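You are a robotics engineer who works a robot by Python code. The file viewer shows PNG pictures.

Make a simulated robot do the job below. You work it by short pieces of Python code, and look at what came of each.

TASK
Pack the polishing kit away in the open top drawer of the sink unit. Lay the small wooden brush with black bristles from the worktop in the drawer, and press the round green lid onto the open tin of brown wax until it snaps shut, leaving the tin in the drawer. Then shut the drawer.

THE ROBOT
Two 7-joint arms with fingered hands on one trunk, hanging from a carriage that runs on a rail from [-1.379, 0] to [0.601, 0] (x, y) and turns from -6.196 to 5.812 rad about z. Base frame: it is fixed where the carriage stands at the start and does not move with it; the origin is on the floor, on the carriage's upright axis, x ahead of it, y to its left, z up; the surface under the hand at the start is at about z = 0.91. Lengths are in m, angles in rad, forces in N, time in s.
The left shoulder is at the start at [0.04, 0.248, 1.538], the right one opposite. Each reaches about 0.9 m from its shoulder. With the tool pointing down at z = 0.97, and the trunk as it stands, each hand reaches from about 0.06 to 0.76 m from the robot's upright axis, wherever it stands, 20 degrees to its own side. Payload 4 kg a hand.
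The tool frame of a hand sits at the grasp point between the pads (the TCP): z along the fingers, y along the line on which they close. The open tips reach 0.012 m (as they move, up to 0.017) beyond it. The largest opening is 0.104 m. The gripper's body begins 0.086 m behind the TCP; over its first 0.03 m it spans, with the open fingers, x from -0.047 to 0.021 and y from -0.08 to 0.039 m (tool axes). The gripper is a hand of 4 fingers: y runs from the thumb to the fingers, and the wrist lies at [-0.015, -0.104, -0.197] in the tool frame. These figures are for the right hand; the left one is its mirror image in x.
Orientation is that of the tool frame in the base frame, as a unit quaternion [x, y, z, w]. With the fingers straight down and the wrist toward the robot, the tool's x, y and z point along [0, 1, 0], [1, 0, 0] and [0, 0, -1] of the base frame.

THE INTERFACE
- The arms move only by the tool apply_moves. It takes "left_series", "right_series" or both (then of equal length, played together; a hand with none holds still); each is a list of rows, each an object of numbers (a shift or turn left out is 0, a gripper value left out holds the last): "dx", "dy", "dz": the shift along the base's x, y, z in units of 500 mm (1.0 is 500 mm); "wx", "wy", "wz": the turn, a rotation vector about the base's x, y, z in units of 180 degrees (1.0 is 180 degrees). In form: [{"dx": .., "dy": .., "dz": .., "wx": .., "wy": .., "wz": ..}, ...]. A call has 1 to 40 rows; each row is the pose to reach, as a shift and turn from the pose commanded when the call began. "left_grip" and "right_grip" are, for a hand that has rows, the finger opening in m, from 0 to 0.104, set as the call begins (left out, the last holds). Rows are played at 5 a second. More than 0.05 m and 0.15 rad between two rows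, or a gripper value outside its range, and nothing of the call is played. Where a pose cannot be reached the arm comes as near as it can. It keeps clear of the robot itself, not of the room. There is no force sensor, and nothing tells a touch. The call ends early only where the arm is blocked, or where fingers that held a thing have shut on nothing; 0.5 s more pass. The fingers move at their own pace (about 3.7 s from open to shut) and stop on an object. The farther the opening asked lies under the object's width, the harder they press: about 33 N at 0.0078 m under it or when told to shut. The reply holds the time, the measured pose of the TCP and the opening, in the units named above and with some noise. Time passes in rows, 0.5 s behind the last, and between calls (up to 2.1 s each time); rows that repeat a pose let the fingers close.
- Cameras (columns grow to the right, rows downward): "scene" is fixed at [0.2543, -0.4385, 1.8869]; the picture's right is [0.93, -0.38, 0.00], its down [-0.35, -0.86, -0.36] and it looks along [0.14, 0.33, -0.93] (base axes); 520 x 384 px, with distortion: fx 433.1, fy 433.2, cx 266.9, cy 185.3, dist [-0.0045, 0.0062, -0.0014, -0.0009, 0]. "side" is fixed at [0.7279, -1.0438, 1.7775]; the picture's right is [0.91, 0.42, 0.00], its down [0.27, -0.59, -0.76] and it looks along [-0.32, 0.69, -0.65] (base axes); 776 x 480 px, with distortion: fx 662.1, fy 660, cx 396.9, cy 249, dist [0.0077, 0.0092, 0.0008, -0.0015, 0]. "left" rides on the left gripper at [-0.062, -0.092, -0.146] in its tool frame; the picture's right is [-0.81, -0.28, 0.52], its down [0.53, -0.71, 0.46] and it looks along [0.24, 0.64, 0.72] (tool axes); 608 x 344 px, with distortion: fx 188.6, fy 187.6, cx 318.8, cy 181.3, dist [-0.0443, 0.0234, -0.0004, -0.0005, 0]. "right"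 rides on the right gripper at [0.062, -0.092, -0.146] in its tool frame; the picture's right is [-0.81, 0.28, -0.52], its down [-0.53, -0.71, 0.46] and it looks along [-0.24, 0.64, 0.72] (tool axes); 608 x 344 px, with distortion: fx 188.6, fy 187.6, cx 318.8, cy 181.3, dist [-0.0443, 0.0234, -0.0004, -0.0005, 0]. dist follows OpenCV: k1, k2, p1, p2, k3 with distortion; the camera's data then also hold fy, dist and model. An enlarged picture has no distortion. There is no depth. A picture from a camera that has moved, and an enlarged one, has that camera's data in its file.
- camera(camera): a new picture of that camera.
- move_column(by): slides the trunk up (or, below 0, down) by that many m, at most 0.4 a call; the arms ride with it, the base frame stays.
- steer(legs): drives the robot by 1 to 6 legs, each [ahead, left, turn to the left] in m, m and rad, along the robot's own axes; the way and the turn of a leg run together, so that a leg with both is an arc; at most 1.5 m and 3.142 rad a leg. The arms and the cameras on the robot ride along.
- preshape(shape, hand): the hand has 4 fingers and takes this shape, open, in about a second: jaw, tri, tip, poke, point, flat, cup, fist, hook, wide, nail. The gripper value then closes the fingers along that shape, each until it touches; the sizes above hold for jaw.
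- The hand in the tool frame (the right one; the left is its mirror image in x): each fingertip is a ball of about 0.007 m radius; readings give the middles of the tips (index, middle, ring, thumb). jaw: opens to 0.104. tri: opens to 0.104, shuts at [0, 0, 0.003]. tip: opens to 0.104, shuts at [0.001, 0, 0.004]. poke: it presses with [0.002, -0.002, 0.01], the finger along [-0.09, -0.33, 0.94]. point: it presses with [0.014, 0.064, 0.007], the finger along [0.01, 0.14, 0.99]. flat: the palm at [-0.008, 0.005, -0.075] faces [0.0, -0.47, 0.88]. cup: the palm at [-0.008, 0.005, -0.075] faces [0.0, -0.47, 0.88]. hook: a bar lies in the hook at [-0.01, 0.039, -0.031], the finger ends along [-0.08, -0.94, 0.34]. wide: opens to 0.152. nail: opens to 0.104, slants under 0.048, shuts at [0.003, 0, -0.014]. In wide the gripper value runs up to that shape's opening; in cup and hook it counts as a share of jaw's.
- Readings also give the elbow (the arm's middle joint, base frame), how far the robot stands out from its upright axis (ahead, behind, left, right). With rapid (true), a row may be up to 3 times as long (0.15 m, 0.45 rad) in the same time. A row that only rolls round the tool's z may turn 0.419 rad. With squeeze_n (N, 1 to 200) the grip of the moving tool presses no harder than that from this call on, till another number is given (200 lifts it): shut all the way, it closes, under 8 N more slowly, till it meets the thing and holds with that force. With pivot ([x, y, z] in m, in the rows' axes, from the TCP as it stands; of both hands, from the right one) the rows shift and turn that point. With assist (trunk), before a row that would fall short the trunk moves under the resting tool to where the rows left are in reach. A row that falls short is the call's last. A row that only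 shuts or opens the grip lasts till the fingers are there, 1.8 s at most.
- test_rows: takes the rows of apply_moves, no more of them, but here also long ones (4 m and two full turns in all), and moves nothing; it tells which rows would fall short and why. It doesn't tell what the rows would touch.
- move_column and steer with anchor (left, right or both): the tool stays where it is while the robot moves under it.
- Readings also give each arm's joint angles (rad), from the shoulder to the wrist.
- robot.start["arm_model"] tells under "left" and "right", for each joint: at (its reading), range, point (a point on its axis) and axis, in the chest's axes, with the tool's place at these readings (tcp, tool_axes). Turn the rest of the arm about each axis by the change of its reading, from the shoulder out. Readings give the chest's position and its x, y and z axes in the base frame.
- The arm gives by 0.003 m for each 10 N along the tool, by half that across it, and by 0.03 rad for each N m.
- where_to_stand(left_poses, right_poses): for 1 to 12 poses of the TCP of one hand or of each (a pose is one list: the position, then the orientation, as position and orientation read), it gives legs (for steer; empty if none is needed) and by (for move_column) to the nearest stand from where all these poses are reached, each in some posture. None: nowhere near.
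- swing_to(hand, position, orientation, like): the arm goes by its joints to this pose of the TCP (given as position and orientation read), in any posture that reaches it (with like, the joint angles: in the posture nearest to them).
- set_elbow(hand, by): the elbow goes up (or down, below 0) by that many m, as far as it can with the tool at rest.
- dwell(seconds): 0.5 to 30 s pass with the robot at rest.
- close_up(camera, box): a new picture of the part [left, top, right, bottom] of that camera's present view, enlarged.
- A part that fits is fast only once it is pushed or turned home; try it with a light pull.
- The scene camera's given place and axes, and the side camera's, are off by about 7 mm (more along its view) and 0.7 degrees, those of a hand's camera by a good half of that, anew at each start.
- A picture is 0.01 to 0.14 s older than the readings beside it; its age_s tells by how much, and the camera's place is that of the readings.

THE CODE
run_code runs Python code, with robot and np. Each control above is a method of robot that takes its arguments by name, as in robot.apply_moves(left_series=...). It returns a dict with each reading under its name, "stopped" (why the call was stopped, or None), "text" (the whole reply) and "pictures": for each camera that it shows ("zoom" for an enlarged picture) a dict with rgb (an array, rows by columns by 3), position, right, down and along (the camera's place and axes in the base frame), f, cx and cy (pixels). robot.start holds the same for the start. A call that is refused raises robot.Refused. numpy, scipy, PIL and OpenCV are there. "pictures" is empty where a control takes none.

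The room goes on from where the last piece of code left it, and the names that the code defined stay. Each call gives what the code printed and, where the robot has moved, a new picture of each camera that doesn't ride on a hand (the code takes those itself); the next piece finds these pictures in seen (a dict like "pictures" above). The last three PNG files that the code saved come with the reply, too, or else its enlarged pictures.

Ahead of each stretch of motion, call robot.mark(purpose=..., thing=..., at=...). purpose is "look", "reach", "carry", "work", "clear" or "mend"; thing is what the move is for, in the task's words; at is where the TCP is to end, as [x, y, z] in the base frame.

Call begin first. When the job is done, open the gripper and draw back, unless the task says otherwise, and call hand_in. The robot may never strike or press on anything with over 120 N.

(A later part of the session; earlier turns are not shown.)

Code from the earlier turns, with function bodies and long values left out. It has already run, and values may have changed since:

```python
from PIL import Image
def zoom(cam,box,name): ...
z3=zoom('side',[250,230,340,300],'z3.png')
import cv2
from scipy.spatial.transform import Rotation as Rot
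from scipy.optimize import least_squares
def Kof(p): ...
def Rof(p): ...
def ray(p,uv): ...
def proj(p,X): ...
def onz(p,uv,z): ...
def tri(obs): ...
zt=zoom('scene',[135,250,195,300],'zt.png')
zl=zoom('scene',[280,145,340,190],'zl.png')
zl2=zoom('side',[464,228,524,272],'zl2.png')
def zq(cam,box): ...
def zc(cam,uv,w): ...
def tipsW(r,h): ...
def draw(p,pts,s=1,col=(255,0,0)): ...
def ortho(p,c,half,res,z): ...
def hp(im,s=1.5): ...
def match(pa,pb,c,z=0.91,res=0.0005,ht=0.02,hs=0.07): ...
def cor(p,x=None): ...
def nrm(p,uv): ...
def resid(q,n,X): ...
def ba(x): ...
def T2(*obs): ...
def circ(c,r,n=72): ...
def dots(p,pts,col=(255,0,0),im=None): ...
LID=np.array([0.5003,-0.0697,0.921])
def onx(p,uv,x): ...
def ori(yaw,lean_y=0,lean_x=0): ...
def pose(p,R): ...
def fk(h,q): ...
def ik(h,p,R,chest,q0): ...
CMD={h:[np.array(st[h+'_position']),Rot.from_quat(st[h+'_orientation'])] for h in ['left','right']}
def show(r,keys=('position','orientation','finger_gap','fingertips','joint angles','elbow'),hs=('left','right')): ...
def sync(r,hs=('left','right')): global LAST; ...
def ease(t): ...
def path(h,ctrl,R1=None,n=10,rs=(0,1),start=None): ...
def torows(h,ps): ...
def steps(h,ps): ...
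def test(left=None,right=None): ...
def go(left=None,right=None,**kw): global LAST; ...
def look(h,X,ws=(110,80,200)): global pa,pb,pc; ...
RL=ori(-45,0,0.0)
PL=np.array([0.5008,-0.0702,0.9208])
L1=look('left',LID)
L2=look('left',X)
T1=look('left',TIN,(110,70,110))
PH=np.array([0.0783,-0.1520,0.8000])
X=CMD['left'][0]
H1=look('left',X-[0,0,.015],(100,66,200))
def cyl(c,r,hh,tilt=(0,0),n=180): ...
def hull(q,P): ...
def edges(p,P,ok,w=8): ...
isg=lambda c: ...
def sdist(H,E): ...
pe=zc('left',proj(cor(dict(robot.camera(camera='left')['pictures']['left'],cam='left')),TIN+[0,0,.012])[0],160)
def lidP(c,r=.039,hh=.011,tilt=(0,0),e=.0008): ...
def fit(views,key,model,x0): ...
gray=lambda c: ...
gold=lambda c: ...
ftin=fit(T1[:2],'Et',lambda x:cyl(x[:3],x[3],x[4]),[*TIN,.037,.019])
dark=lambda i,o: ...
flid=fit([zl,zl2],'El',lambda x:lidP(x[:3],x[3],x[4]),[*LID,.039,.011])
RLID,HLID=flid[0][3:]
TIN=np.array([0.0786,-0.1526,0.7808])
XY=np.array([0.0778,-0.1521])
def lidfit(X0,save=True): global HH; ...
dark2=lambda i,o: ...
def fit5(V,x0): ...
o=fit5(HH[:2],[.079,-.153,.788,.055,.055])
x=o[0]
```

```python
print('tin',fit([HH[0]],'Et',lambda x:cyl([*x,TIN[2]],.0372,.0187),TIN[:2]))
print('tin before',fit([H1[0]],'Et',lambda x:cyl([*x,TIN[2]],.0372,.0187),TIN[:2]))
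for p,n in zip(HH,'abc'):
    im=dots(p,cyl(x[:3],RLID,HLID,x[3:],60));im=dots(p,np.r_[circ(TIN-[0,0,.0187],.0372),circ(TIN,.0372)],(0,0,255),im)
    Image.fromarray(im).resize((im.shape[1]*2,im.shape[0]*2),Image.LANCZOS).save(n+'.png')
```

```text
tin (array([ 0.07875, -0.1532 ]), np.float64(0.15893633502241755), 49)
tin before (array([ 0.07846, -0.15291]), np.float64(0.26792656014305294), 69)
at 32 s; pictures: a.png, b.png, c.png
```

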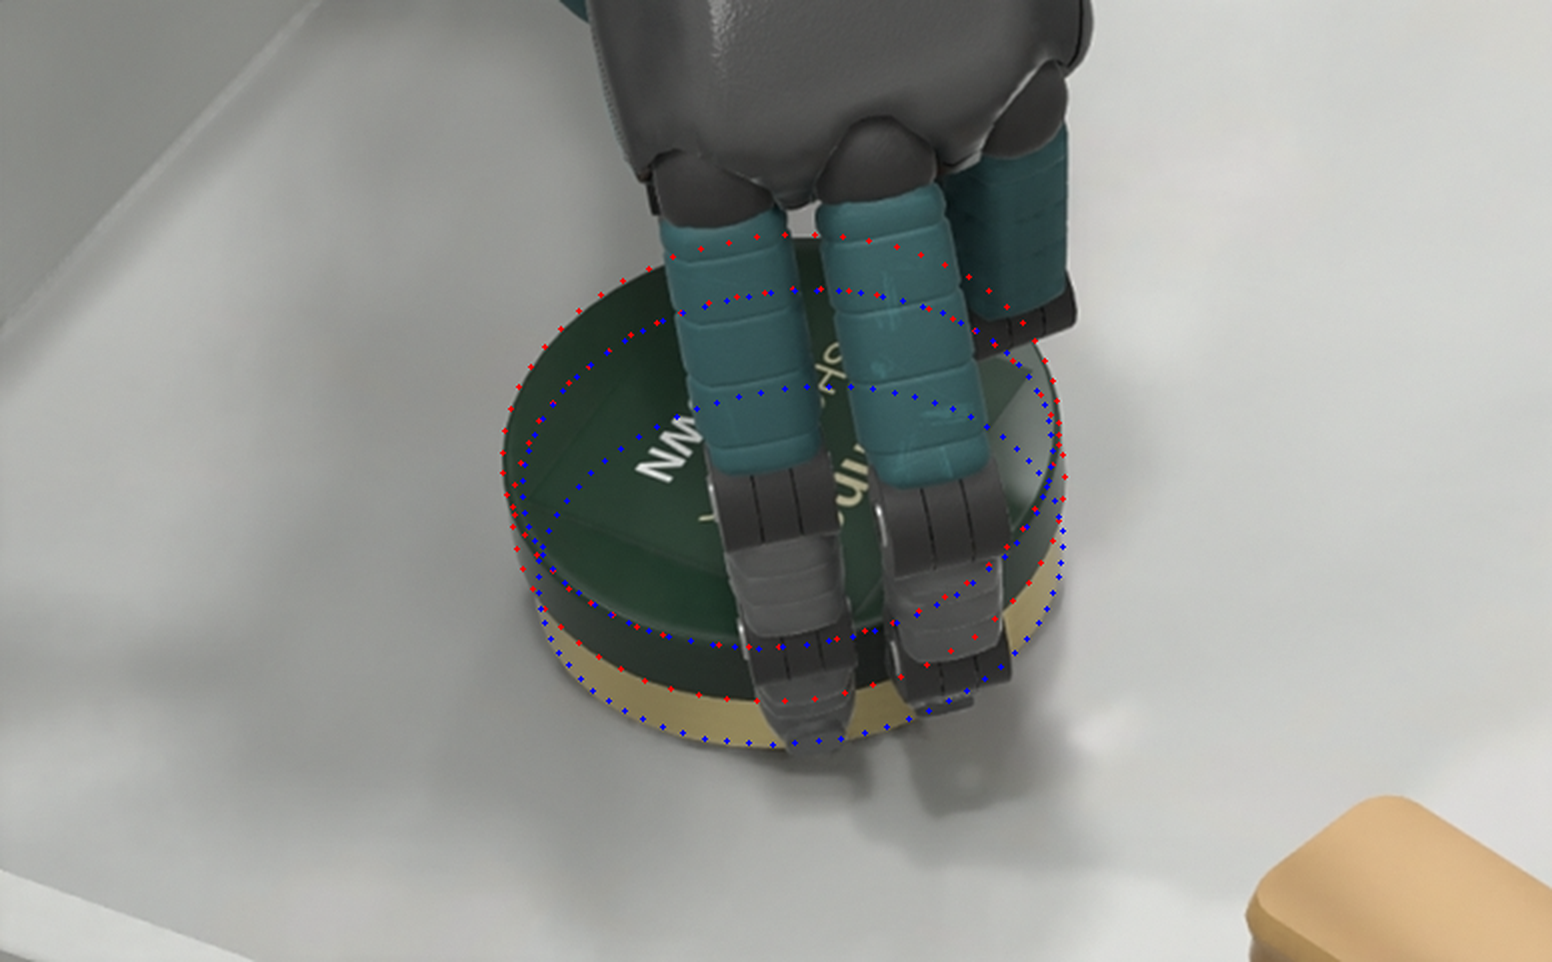

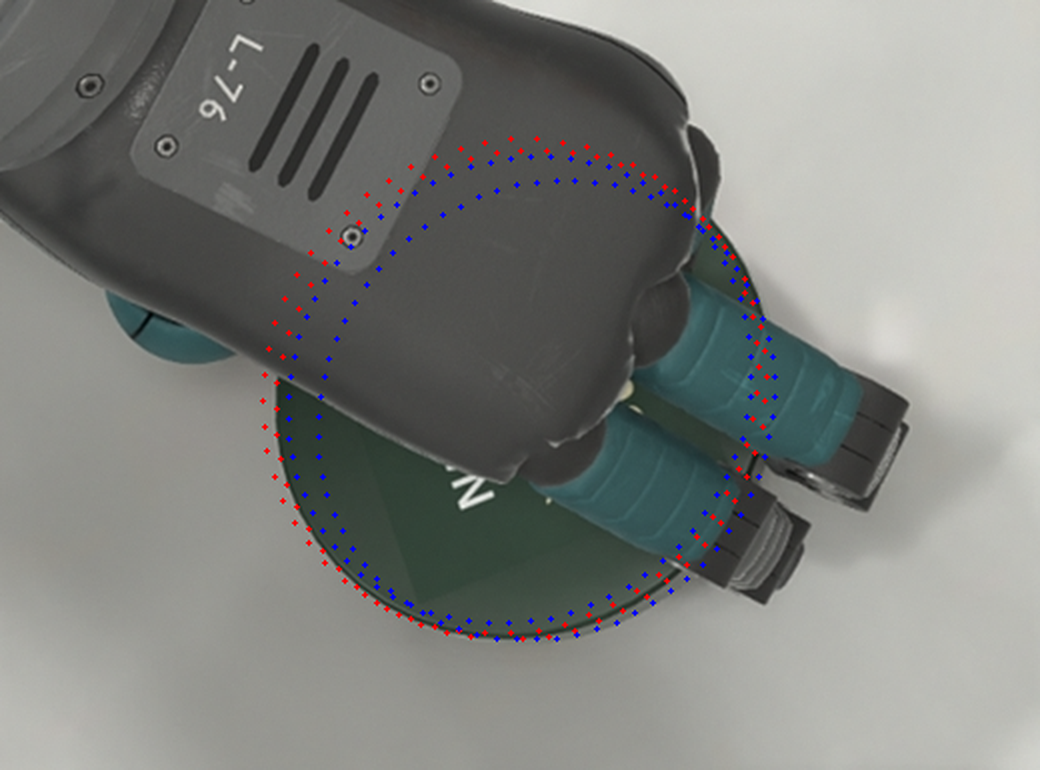

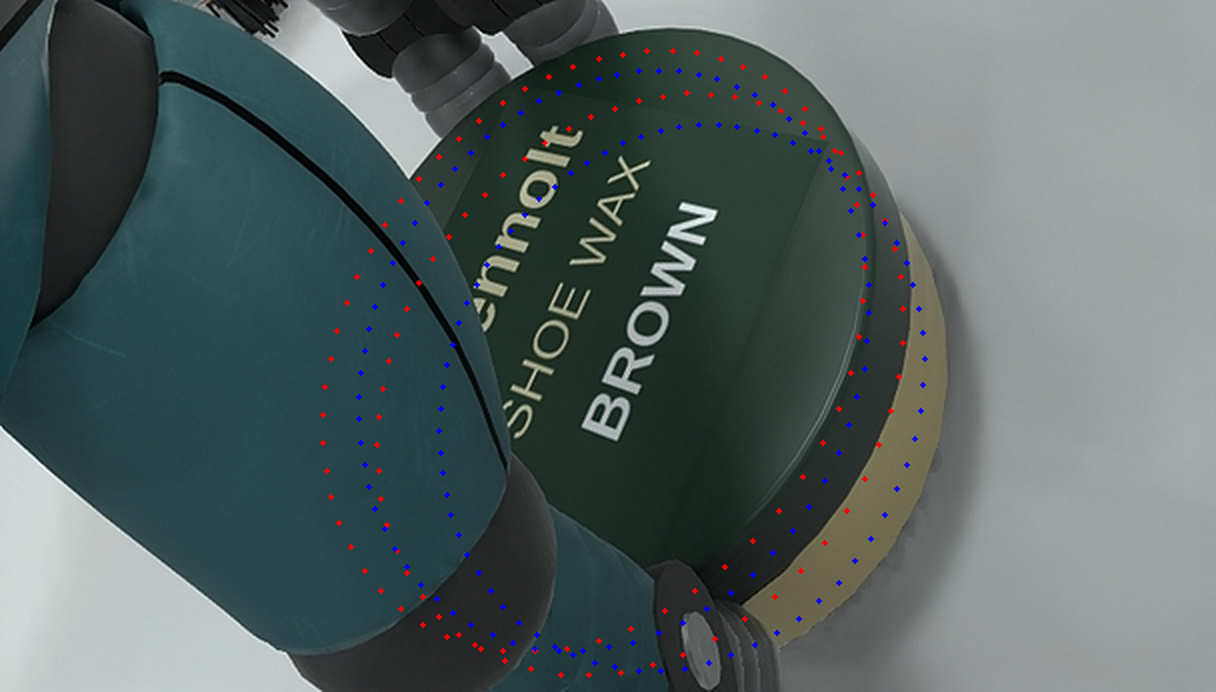

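```python
def relpose(pA,cA,pB,offs=(0,0,0)):
    # lid (level, top centre cA in picture A) -> its motion relative to the camera in picture B
    qA=cor(pA);qB=dict(cor(pB));
    for k in('position','right','down','along'): qB[k]=qA[k]
    oA=ortho(qA,cA,.04,.0002,cA[2]);oB=ortho(qB,cA,.04,.0002,cA[2])
    gA=cv2.cvtColor(oA,cv2.COLOR_RGB2GRAY);gB=cv2.cvtColor(oB,cv2.COLOR_RGB2GRAY)
    m=np.zeros_like(gA);cv2.circle(m,(200,200),170,255,-1);m&=cv2.dilate(((oA[...,0]>110)*255).astype(np.uint8),np.ones((3,3)))
    P=cv2.goodFeaturesToTrack(gA,100,.05,6,mask=m)
    Q,ok,err=cv2.calcOpticalFlowPyrLK(gA,gB,P,None,winSize=(25,25),maxLevel=3)
    W=lambda P:np.c_[cA[0]+(P[:,0,0]-200)*.0002,cA[1]-(P[:,0,1]-200)*.0002,np.full(len(P),cA[2])]
    XA=W(P.astype(float));uB=proj(qB,W(Q.astype(float)))
    s=least_squares(lambda x:(proj(qB,cA+x[:3]+Rot.from_rotvec(x[3:]).apply(XA-cA))-uB).ravel(),np.zeros(6),loss='cauchy',f_scale=.5,x_scale=[.001]*3+[.02]*3)
    return s.x[:3]*1000,np.degrees(s.x[3:]),np.median(np.abs(s.fun)),np.hstack([oA,oB])
pe['El']=edges(pe,lidP(PH-[0,0,.001]),dark,w=6)
cA=fit([pe],'El',lambda x:lidP(x,RLID,HLID),PH)[0];print(cA)
HH0=HH
o=relpose(pe,cA,HH0[2]);print(o[:3])
HH=look('left',np.array([*TIN[:2],.776]),(100,66,160))
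o2=relpose(pe,cA,HH[2]);print(o2[:3],HH[2]['position'],HH0[2]['position'],pe['position'])
o5=fit5(HH[:2],x);print(o5,np.degrees(o5[0][3:]))
Image.fromarray(np.hstack([HH0[0]['rgb'],HH[0]['rgb']])).save('a.png');Image.fromarray(np.vstack([np.hstack([pe['rgb'],HH0[2]['rgb']]),np.hstack([pe['rgb'],HH[2]['rgb']])])).save('b.png');Image.fromarray(o[3]).save('c.png')
```

```text
[ 0.08044 -0.15369  0.79667]
(array([-0.36046, -0.5995 ,  3.82825]), array([5.04584, 1.84944, 0.33584]), np.float64(0.10806821802775346))
(array([-0.34836, -0.60125,  3.81325]), array([5.04264, 1.85706, 0.33353]), np.float64(0.0982281808681904)) [-0.0312 -0.1344  0.9322] [-0.0312 -0.1344  0.9322] [-0.0308 -0.1315  0.9472]
(array([ 0.0784 , -0.15298,  0.78654,  0.08427,  0.0574 ]), np.float64(0.28608814942629124), 151) [4.82815 3.28906]
at 32 s; pictures: a.png, b.png, c.png
```

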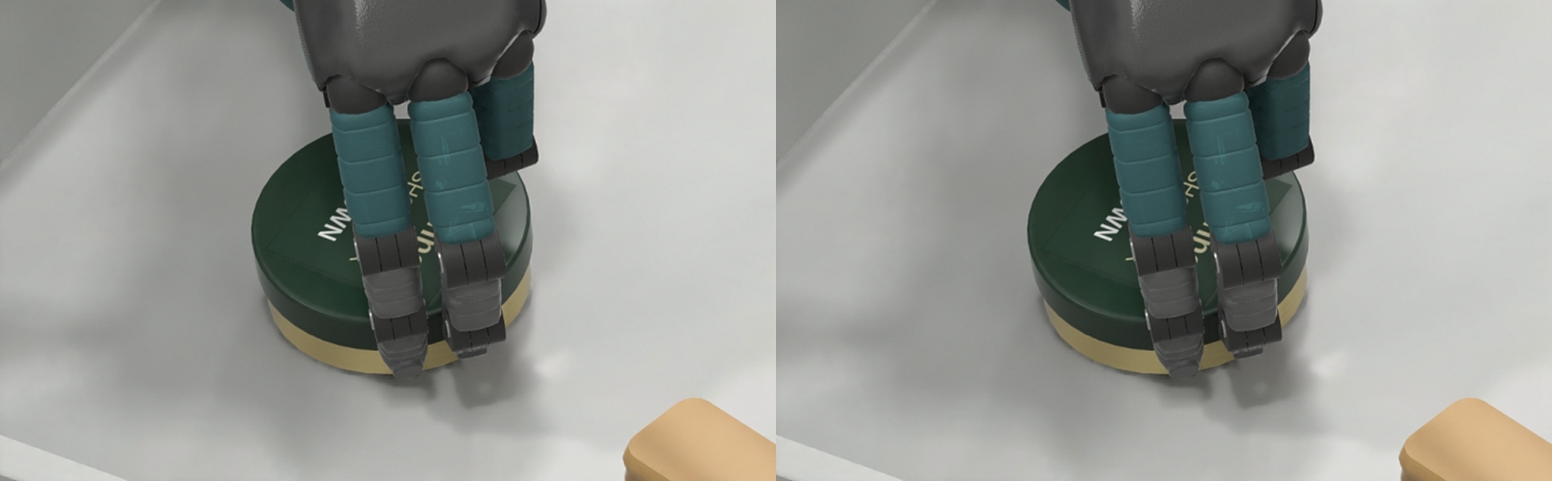

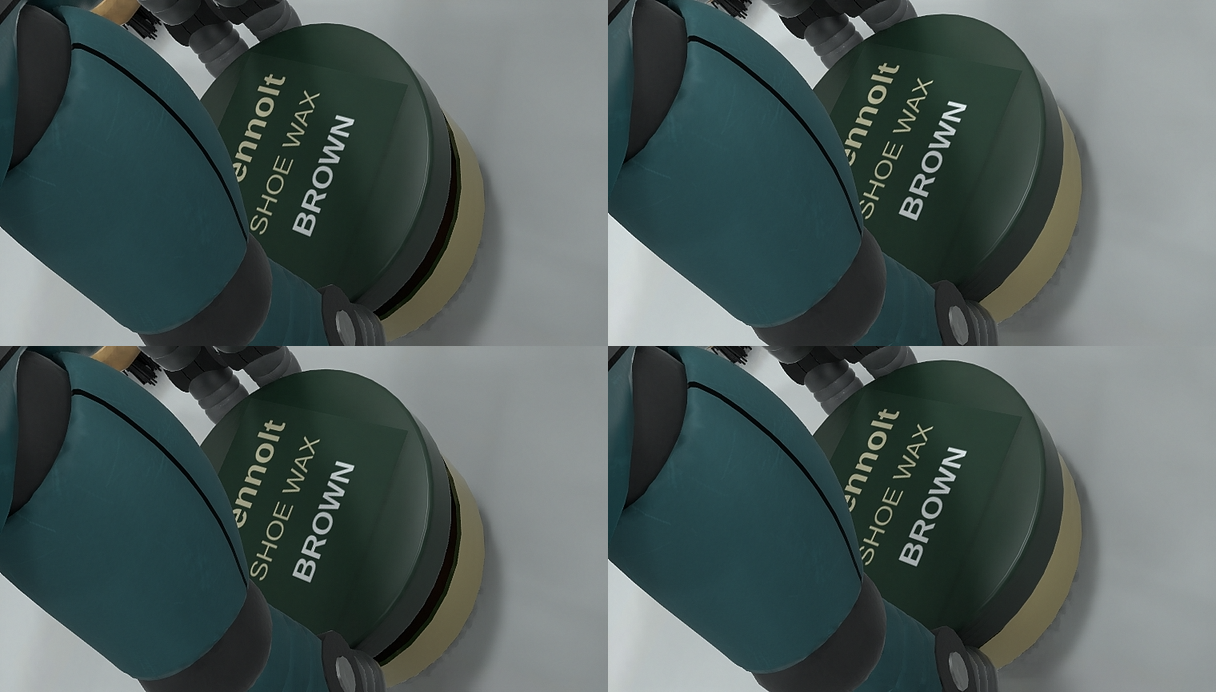

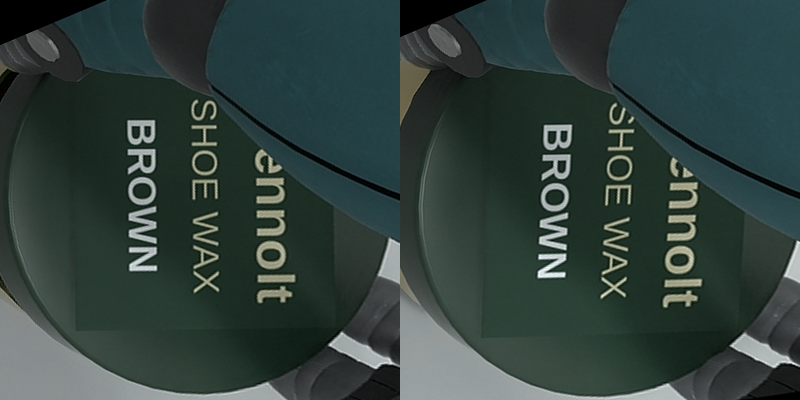

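```python
XY=np.array([0.0780,-0.1525])
robot.mark(purpose='work',thing='round green lid',at=[*XY.tolist(),0.808])
p0=CMD['left'][0].copy()
r=go(left=[(p0,RL)]*2+path('left',[np.r_[XY,.808]],RL,4),left_grip=0.090)
HH=look('left',np.array([*TIN[:2],.776]),(100,66,160))
o5=fit5(HH[:2],x);print(o5,np.degrees(o5[0][3:]));x=o5[0]
def ov(x):
    for p,n in zip(HH,'abc'):
        im=dots(p,cyl(x[:3],RLID,HLID,x[3:],60));im=dots(p,circ(TIN-[0,0,.0187],.0372),(0,0,255),im)
        Image.fromarray(np.hstack([p['rgb'],im])).save(n+'.png')
ov(x)
```

```text
t 34.1 stopped None base [-0.3277, 0.002, -0.004] chest [-0.328, 0.0003, 1.3579]
left {'position': [0.0776, -0.1523, 0.8064], 'orientation': [0.923, 0.385, -0.001, 0.0], 'finger_gap': 0.0904, 'fingertips': [[-0.0085, 0.0521, 0.004], [0.0081, 0.053, 0.0029], [0.0253, -0.0068, -0.055], [0.0001, -0.0529, 0.0032]], 'joint angles': [0.36, 0.042, -1.127, 1.374, 0.12, -0.888, 0.379], 'elbow': [-0.1619, 0.2336, 1.0562]}
   meas-cmd mm [-0.4  0.2 -1.6] deg [-0.04385  0.10586  0.2838 ]
(array([ 0.07833, -0.1522 ,  0.78245,  0.00253, -0.00183]), np.float64(0.1850474320806086), 196) [ 0.1449  -0.10479]
at 34 s; pictures: scene, side, a.png, b.png, c.png
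```

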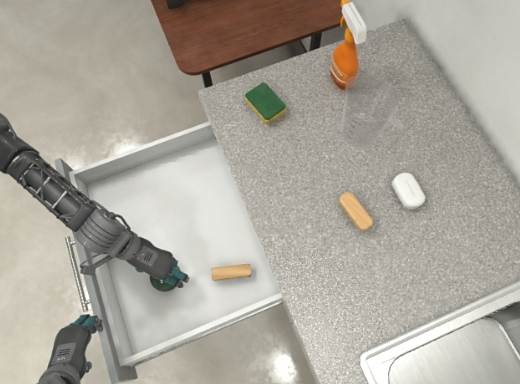

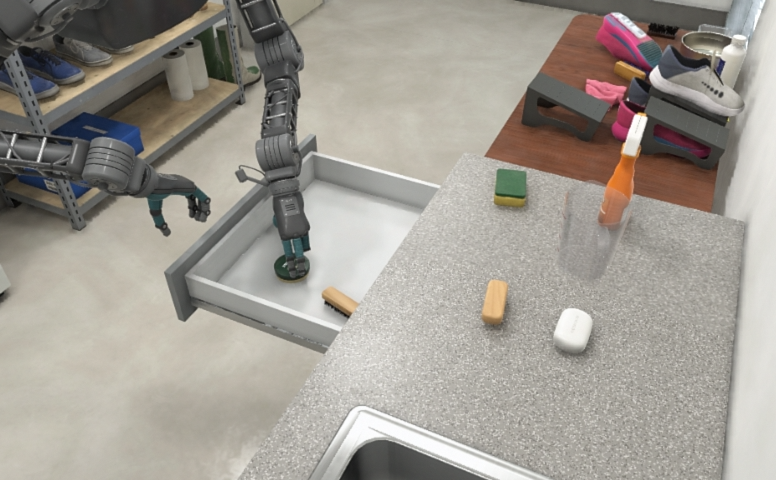

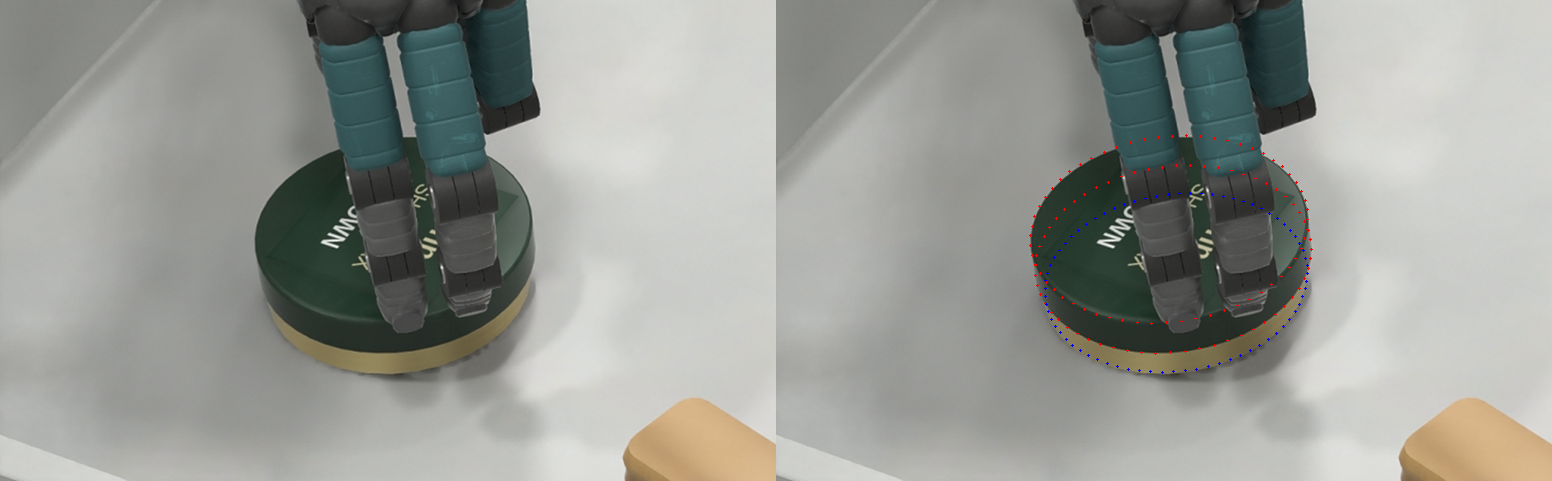

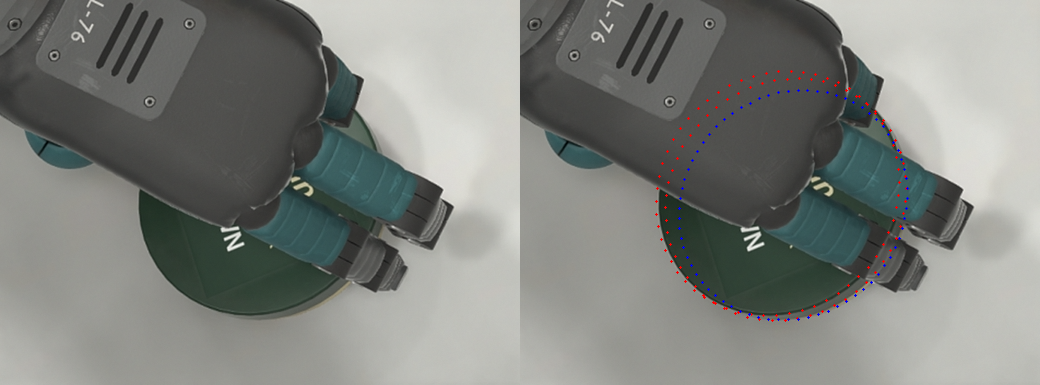

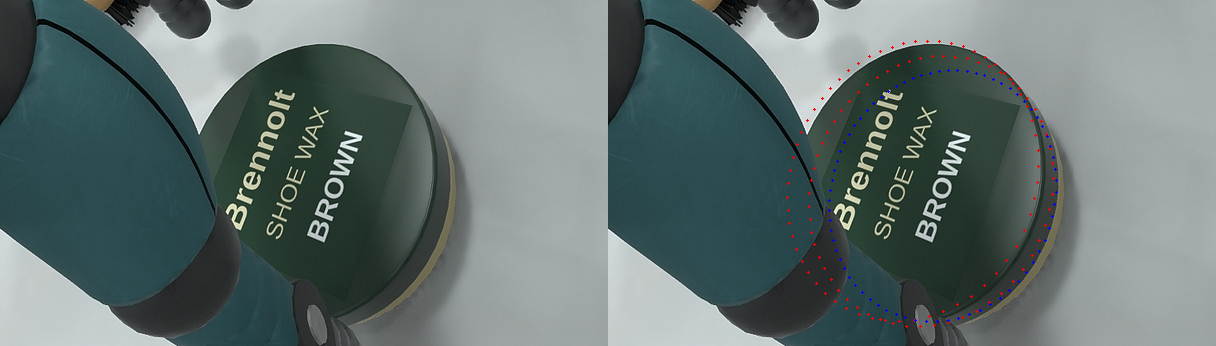

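```python
Hloose=HH;xloose=x.copy()
XY=np.array([0.0780,-0.1522])
robot.mark(purpose='work',thing='round green lid',at=[*XY.tolist(),0.779])
zs=[.8075,.807,.8065,.806,.805,.804,.803,.802,.801,.800,.799,.798,.797,.796,.7945,.792,.789,.786,.783,.781,.779,.779]
r=go(left=[(np.r_[XY,z],RL) for z in zs],left_grip=0.0,squeeze_n=33)
print(tipsW(r,'left'))
HH=look('left',np.array([*TIN[:2],.776]),(100,66,160))
o5=fit5(HH[:2],x);print(o5,np.degrees(o5[0][3:]));x=o5[0];ov(x)
```

```text
t 41.7 stopped None base [-0.3276, 0.002, -0.004] chest [-0.3274, 0.0003, 1.358]
left {'position': [0.0811, -0.1577, 0.7898], 'orientation': [0.923, 0.384, -0.001, 0.006], 'finger_gap': 0.0002, 'fingertips': [[-0.0079, -0.0019, 0.0021], [0.011, 0.0, 0.0014], [0.0254, -0.0041, -0.0654], [0.0013, 0.0001, 0.0001]], 'joint angles': [0.358, 0.019, -1.129, 1.3, 0.112, -0.822, 0.375], 'elbow': [-0.1627, 0.2289, 1.0561]}
   meas-cmd mm [ 3.1 -5.5 10.8] deg [-0.67927 -0.15729  0.17801]
[[ 0.07419 -0.16199  0.78773]
 [ 0.08886 -0.14991  0.78833]
 [ 0.09592 -0.13602  0.85499]
 [ 0.08209 -0.15685  0.78969]]
(array([ 0.08   , -0.15478,  0.78169,  0.00344, -0.00149]), np.float64(0.3048566219672466), 221) [ 0.19713 -0.08532]
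at 42 s; pictures: scene, side, a.png, b.png, c.png
```

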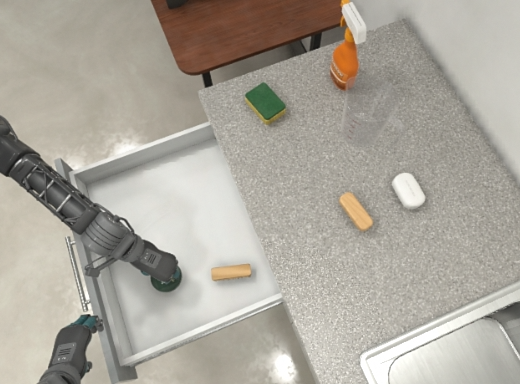

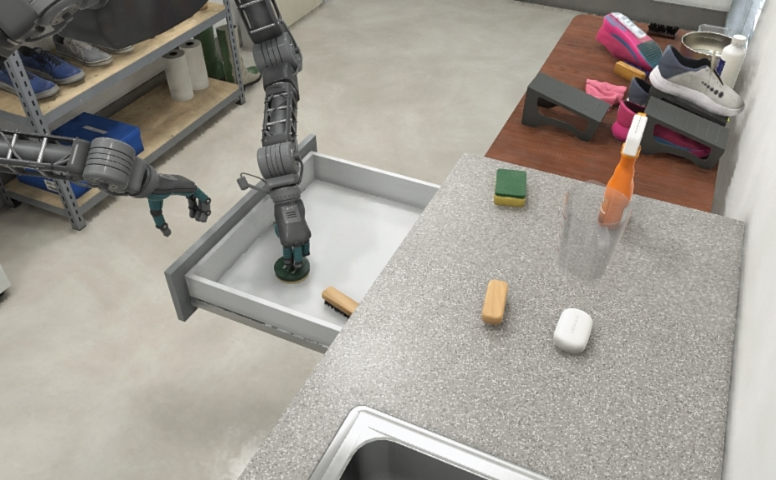

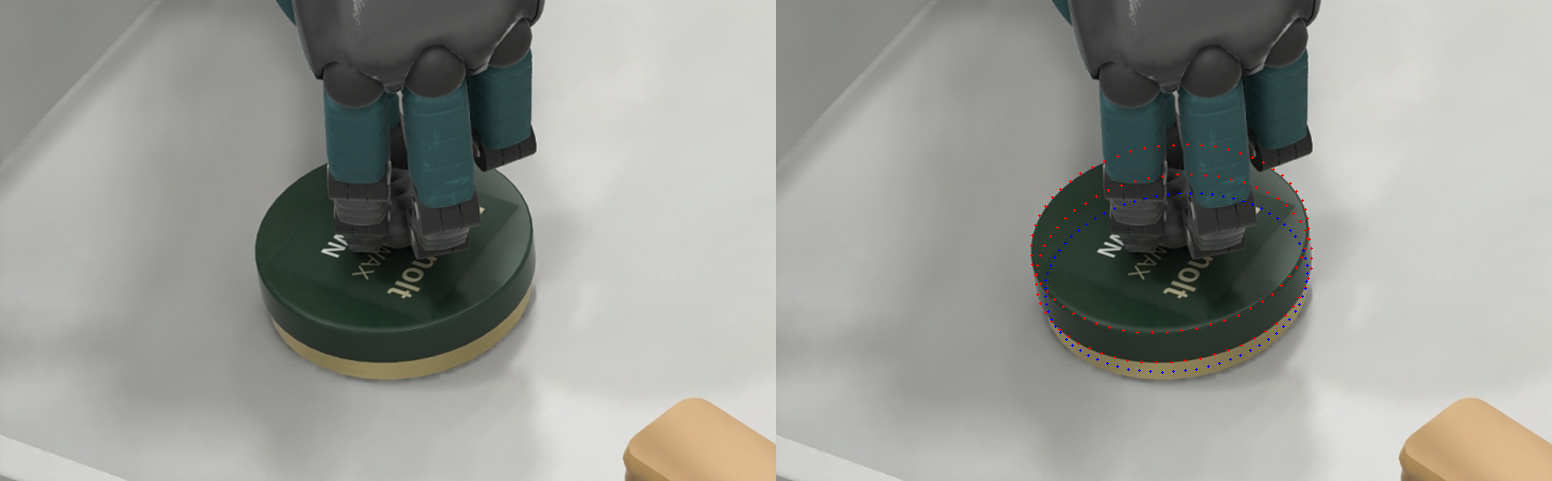

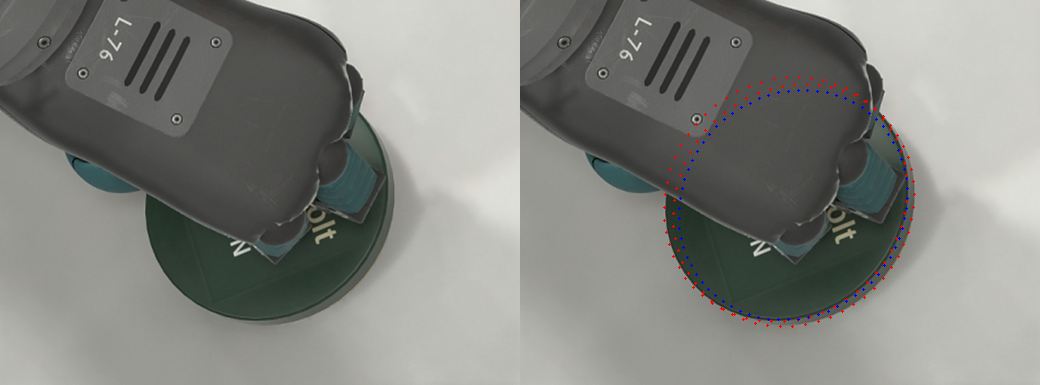

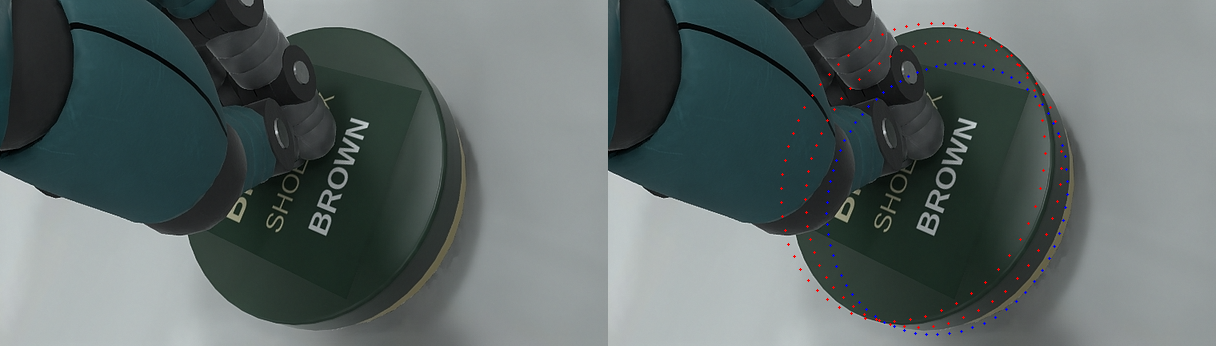

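```python
Hpress=HH
robot.mark(purpose='work',thing='round green lid',at=[0.0795,-0.1545,0.799])
r=go(left=[(np.r_[XY,z],RL) for z in [.777,.775,.775,.779,.786]]+[(np.array([.079,-.1535,.794]),RL),(np.array([.0795,-.1545,.799]),RL)])
HH=look('left',np.array([*TIN[:2],.776]),(100,66,160))
o5=fit5(HH[:2],x);print(o5,np.degrees(o5[0][3:]));x=o5[0];ov(x)
def band(p):
    im=p['rgb'].astype(float);g=(im[...,0]-im[...,2])[330:420,360:410]
    return np.mean(np.clip((g-4)/(np.percentile(g,92)-4),0,1).sum(0)),np.mean((g>25).sum(0))
print(band(Hloose[0]),band(Hpress[0]),band(HH[0]))
```

```text
t 43.6 stopped None base [-0.3276, 0.002, -0.004] chest [-0.328, 0.0003, 1.3578]
left {'position': [0.0779, -0.1543, 0.7979], 'orientation': [0.923, 0.384, -0.001, 0.0], 'finger_gap': 0.0002, 'fingertips': [[-0.0078, -0.0009, 0.0021], [0.011, 0.0, 0.0014], [0.0254, -0.0041, -0.0654], [-0.0005, 0.0005, 0.0003]], 'joint angles': [0.36, 0.024, -1.124, 1.33, 0.115, -0.862, 0.37], 'elbow': [-0.161, 0.2299, 1.0582]}
   meas-cmd mm [-1.6  0.2 -1.1] deg [-0.04387  0.1059   0.17801]
(array([ 0.07862, -0.15307,  0.78182,  0.00186, -0.00193]), np.float64(0.28362451016792534), 230) [ 0.10669 -0.11055]
(np.float64(19.685306122448978), np.float64(20.66)) (np.float64(16.385306122448977), np.float64(16.84)) (np.float64(16.664489795918367), np.float64(17.08))
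at 44 s; pictures: scene, side, a.png, b.png, c.png
```

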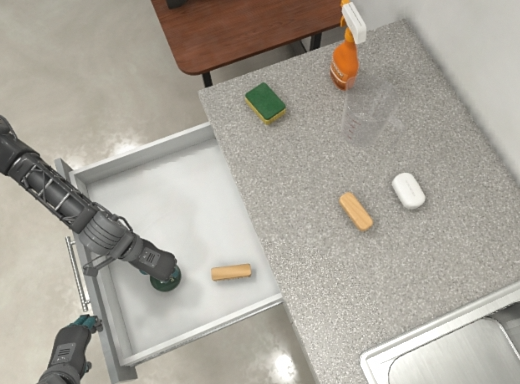

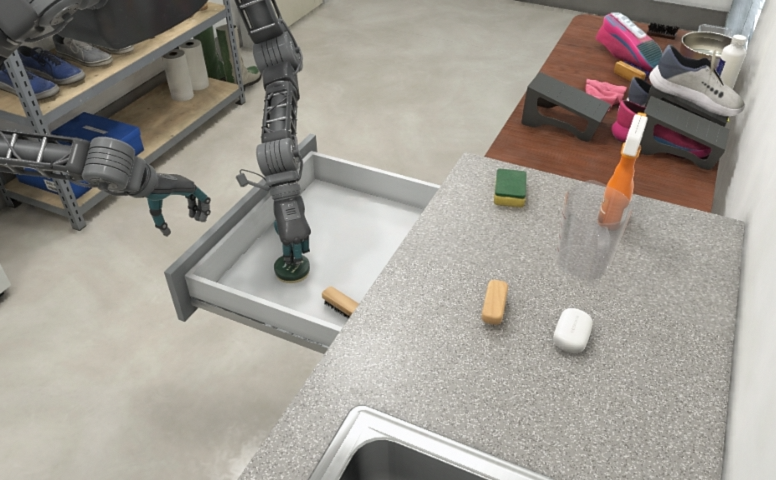

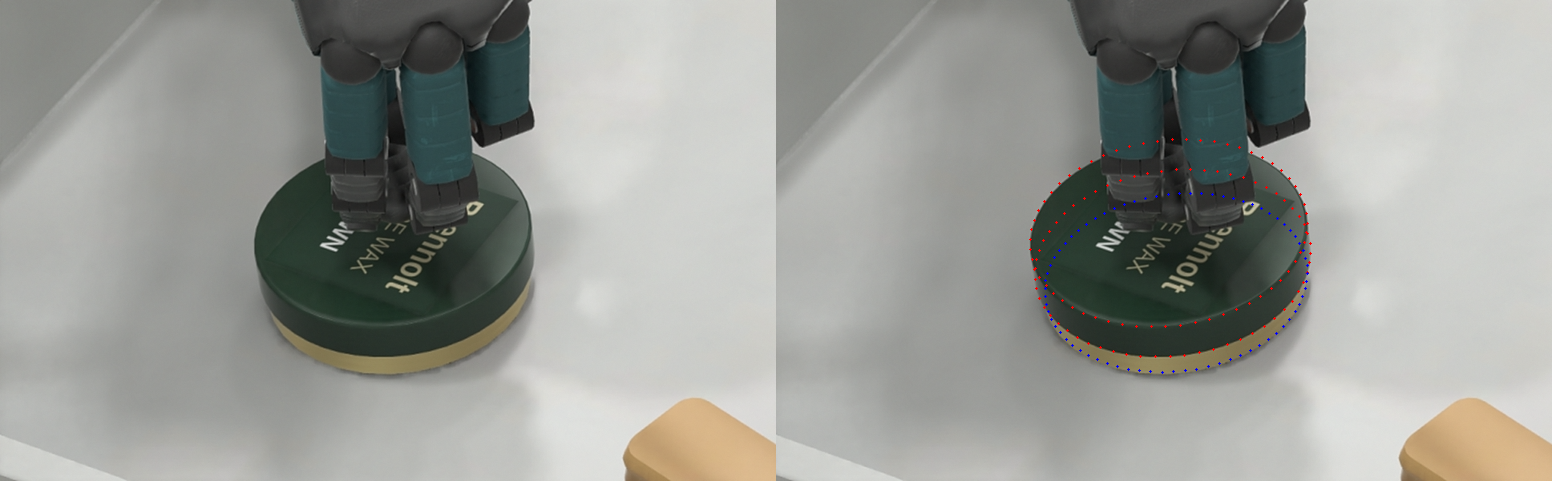

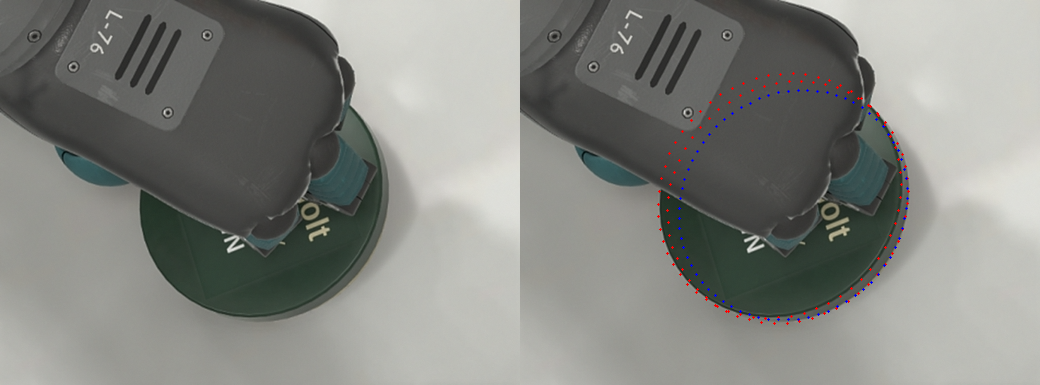

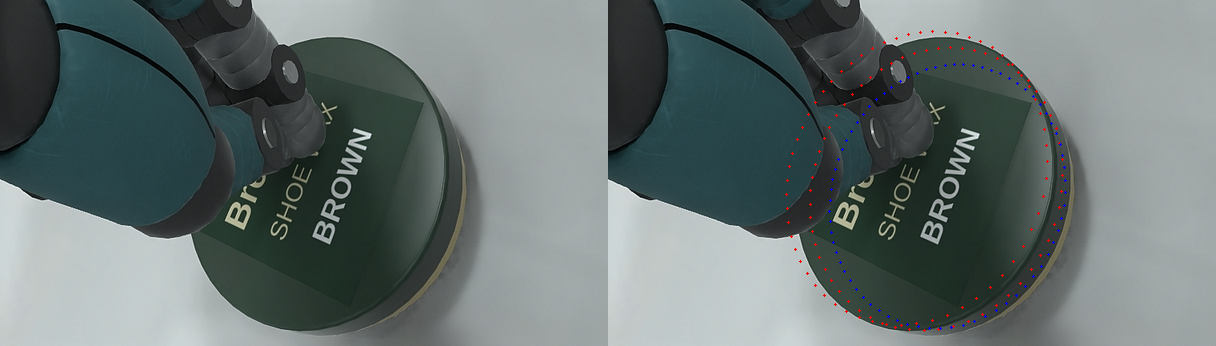

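```python
XY=np.array([0.0783,-0.1528])
robot.mark(purpose='work',thing='round green lid',at=[*XY.tolist(),0.781])
r=go(left=[(np.r_[XY,.803],RL)]*3,left_grip=0.092)
if r['left_finger_gap']>0.088:
    r=go(left=path('left',[np.r_[XY,.781]],RL,4))
    print(tipsW(r,'left'))
HH=look('left',np.array([*TIN[:2],.776]),(100,66,200));ov(x)
```

```text
t 44.7 stopped None base [-0.3276, 0.002, -0.004] chest [-0.328, 0.0003, 1.3579]
left {'position': [0.0773, -0.1527, 0.8017], 'orientation': [0.923, 0.384, -0.001, 0.0], 'finger_gap': 0.0931, 'fingertips': [[-0.0086, 0.0522, 0.0049], [0.0104, 0.0539, 0.0031], [0.0251, -0.0072, -0.0566], [0.0012, -0.0546, 0.0024]], 'joint angles': [0.354, 0.035, -1.122, 1.354, 0.115, -0.876, 0.372], 'elbow': [-0.1606, 0.231, 1.0558]}
   meas-cmd mm [-1.   0.1 -1.3] deg [-0.04387  0.1059   0.17801]
t 45.9 stopped None base [-0.3276, 0.002, -0.004] chest [-0.3279, 0.0003, 1.3579]
left {'position': [0.079, -0.1532, 0.7809], 'orientation': [0.923, 0.384, -0.001, 0.0], 'finger_gap': 0.0927, 'fingertips': [[-0.0081, 0.0536, 0.0042], [0.0093, 0.0526, 0.0034], [0.0251, -0.0072, -0.0566], [0.0001, -0.0541, 0.0028]], 'joint angles': [0.351, 0.014, -1.126, 1.274, 0.105, -0.812, 0.37], 'elbow': [-0.1649, 0.2255, 1.0563]}
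   meas-cmd mm [ 0.7 -0.4 -0.1] deg [-0.04387  0.1059   0.17801]
[[ 0.1113  -0.19673  0.77667]
 [ 0.12286 -0.18368  0.77744]
 [ 0.09169 -0.13028  0.83746]
 [ 0.04069 -0.115    0.77814]]
at 46 s; pictures: scene, side, a.png, b.png, c.png
```

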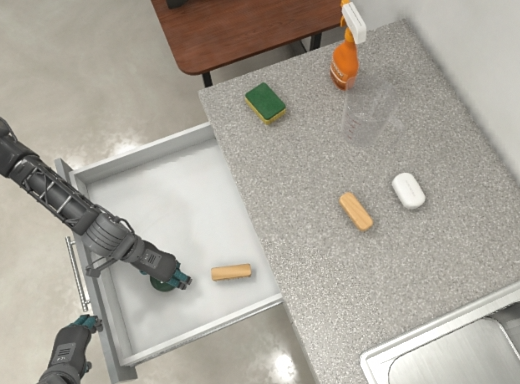

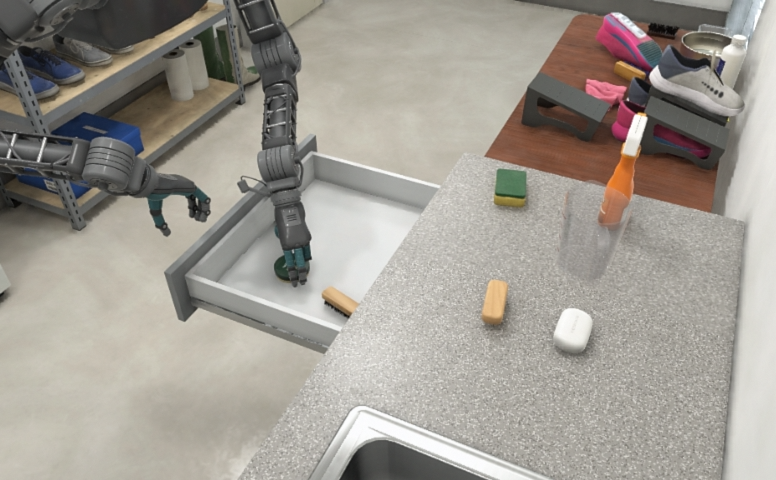

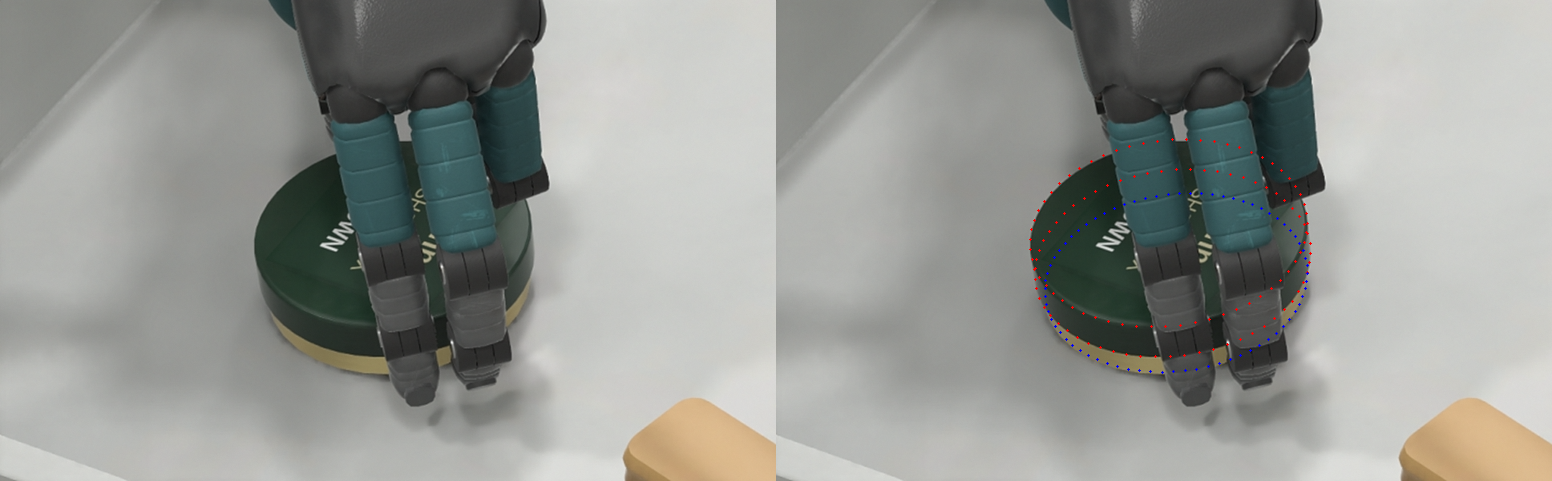

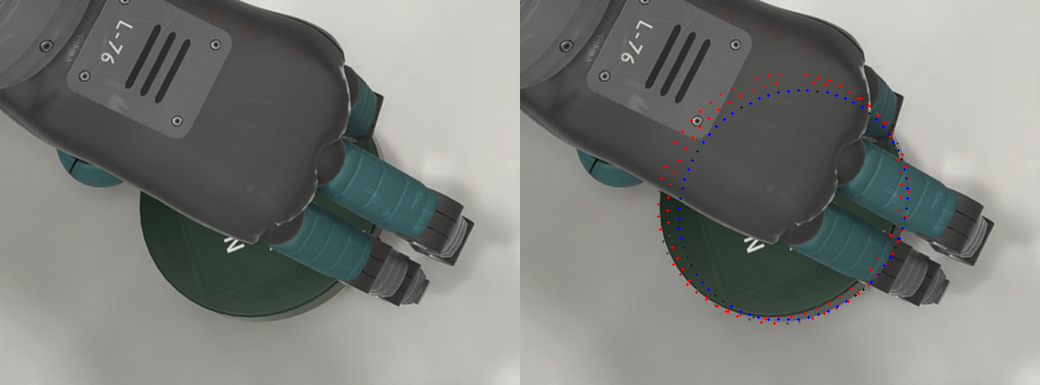

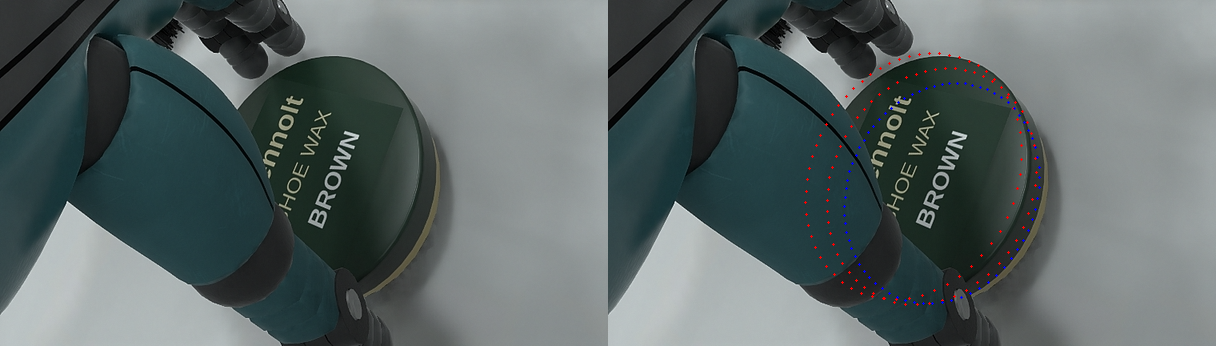

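```python
robot.mark(purpose='work',thing='round green lid',at=[*XY.tolist(),0.788])
r=go(left=[(np.r_[XY,.781],RL)],left_grip=0.060,squeeze_n=10)
r=go(left=path('left',[np.r_[XY,.788]],RL,3))
HH=look('left',np.array([*TIN[:2],.776]),(100,66,200))
o5=fit5(HH[:2],x+[0,0,.006,0,0]);print(o5,np.degrees(o5[0][3:]));ov(o5[0])
```

```text
t 47.0 stopped None base [-0.3276, 0.002, -0.004] chest [-0.3279, 0.0003, 1.3579]
left {'position': [0.0789, -0.1533, 0.781], 'orientation': [0.923, 0.384, 0.0, 0.001], 'finger_gap': 0.0787, 'fingertips': [[-0.0094, 0.0425, 0.0041], [0.0095, 0.0434, 0.0035], [0.0248, -0.0075, -0.0598], [0.0005, -0.0447, 0.0033]], 'joint angles': [0.349, 0.014, -1.126, 1.276, 0.105, -0.812, 0.37], 'elbow': [-0.1649, 0.2255, 1.0563]}
   meas-cmd mm [ 0.6 -0.5  0. ] deg [-0.1059  -0.04387  0.17801]
t 48.1 stopped None base [-0.3276, 0.002, -0.004] chest [-0.328, 0.0003, 1.3579]
left {'position': [0.0792, -0.1533, 0.787], 'orientation': [0.923, 0.384, -0.001, 0.0], 'finger_gap': 0.0771, 'fingertips': [[-0.0094, 0.0425, 0.0041], [0.0095, 0.0434, 0.0035], [0.0251, -0.0039, -0.0656], [-0.0005, -0.0461, 0.0042]], 'joint angles': [0.349, 0.021, -1.122, 1.302, 0.106, -0.833, 0.37], 'elbow': [-0.1654, 0.2263, 1.0571]}
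   meas-cmd mm [ 0.9 -0.5 -1. ] deg [-0.04387  0.1059   0.17801]
(array([ 0.07853, -0.1532 ,  0.78834, -0.00544,  0.01282]), np.float64(0.251975425680115), 177) [-0.3115   0.73439]
at 48 s; pictures: scene, side, a.png, b.png, c.png
```

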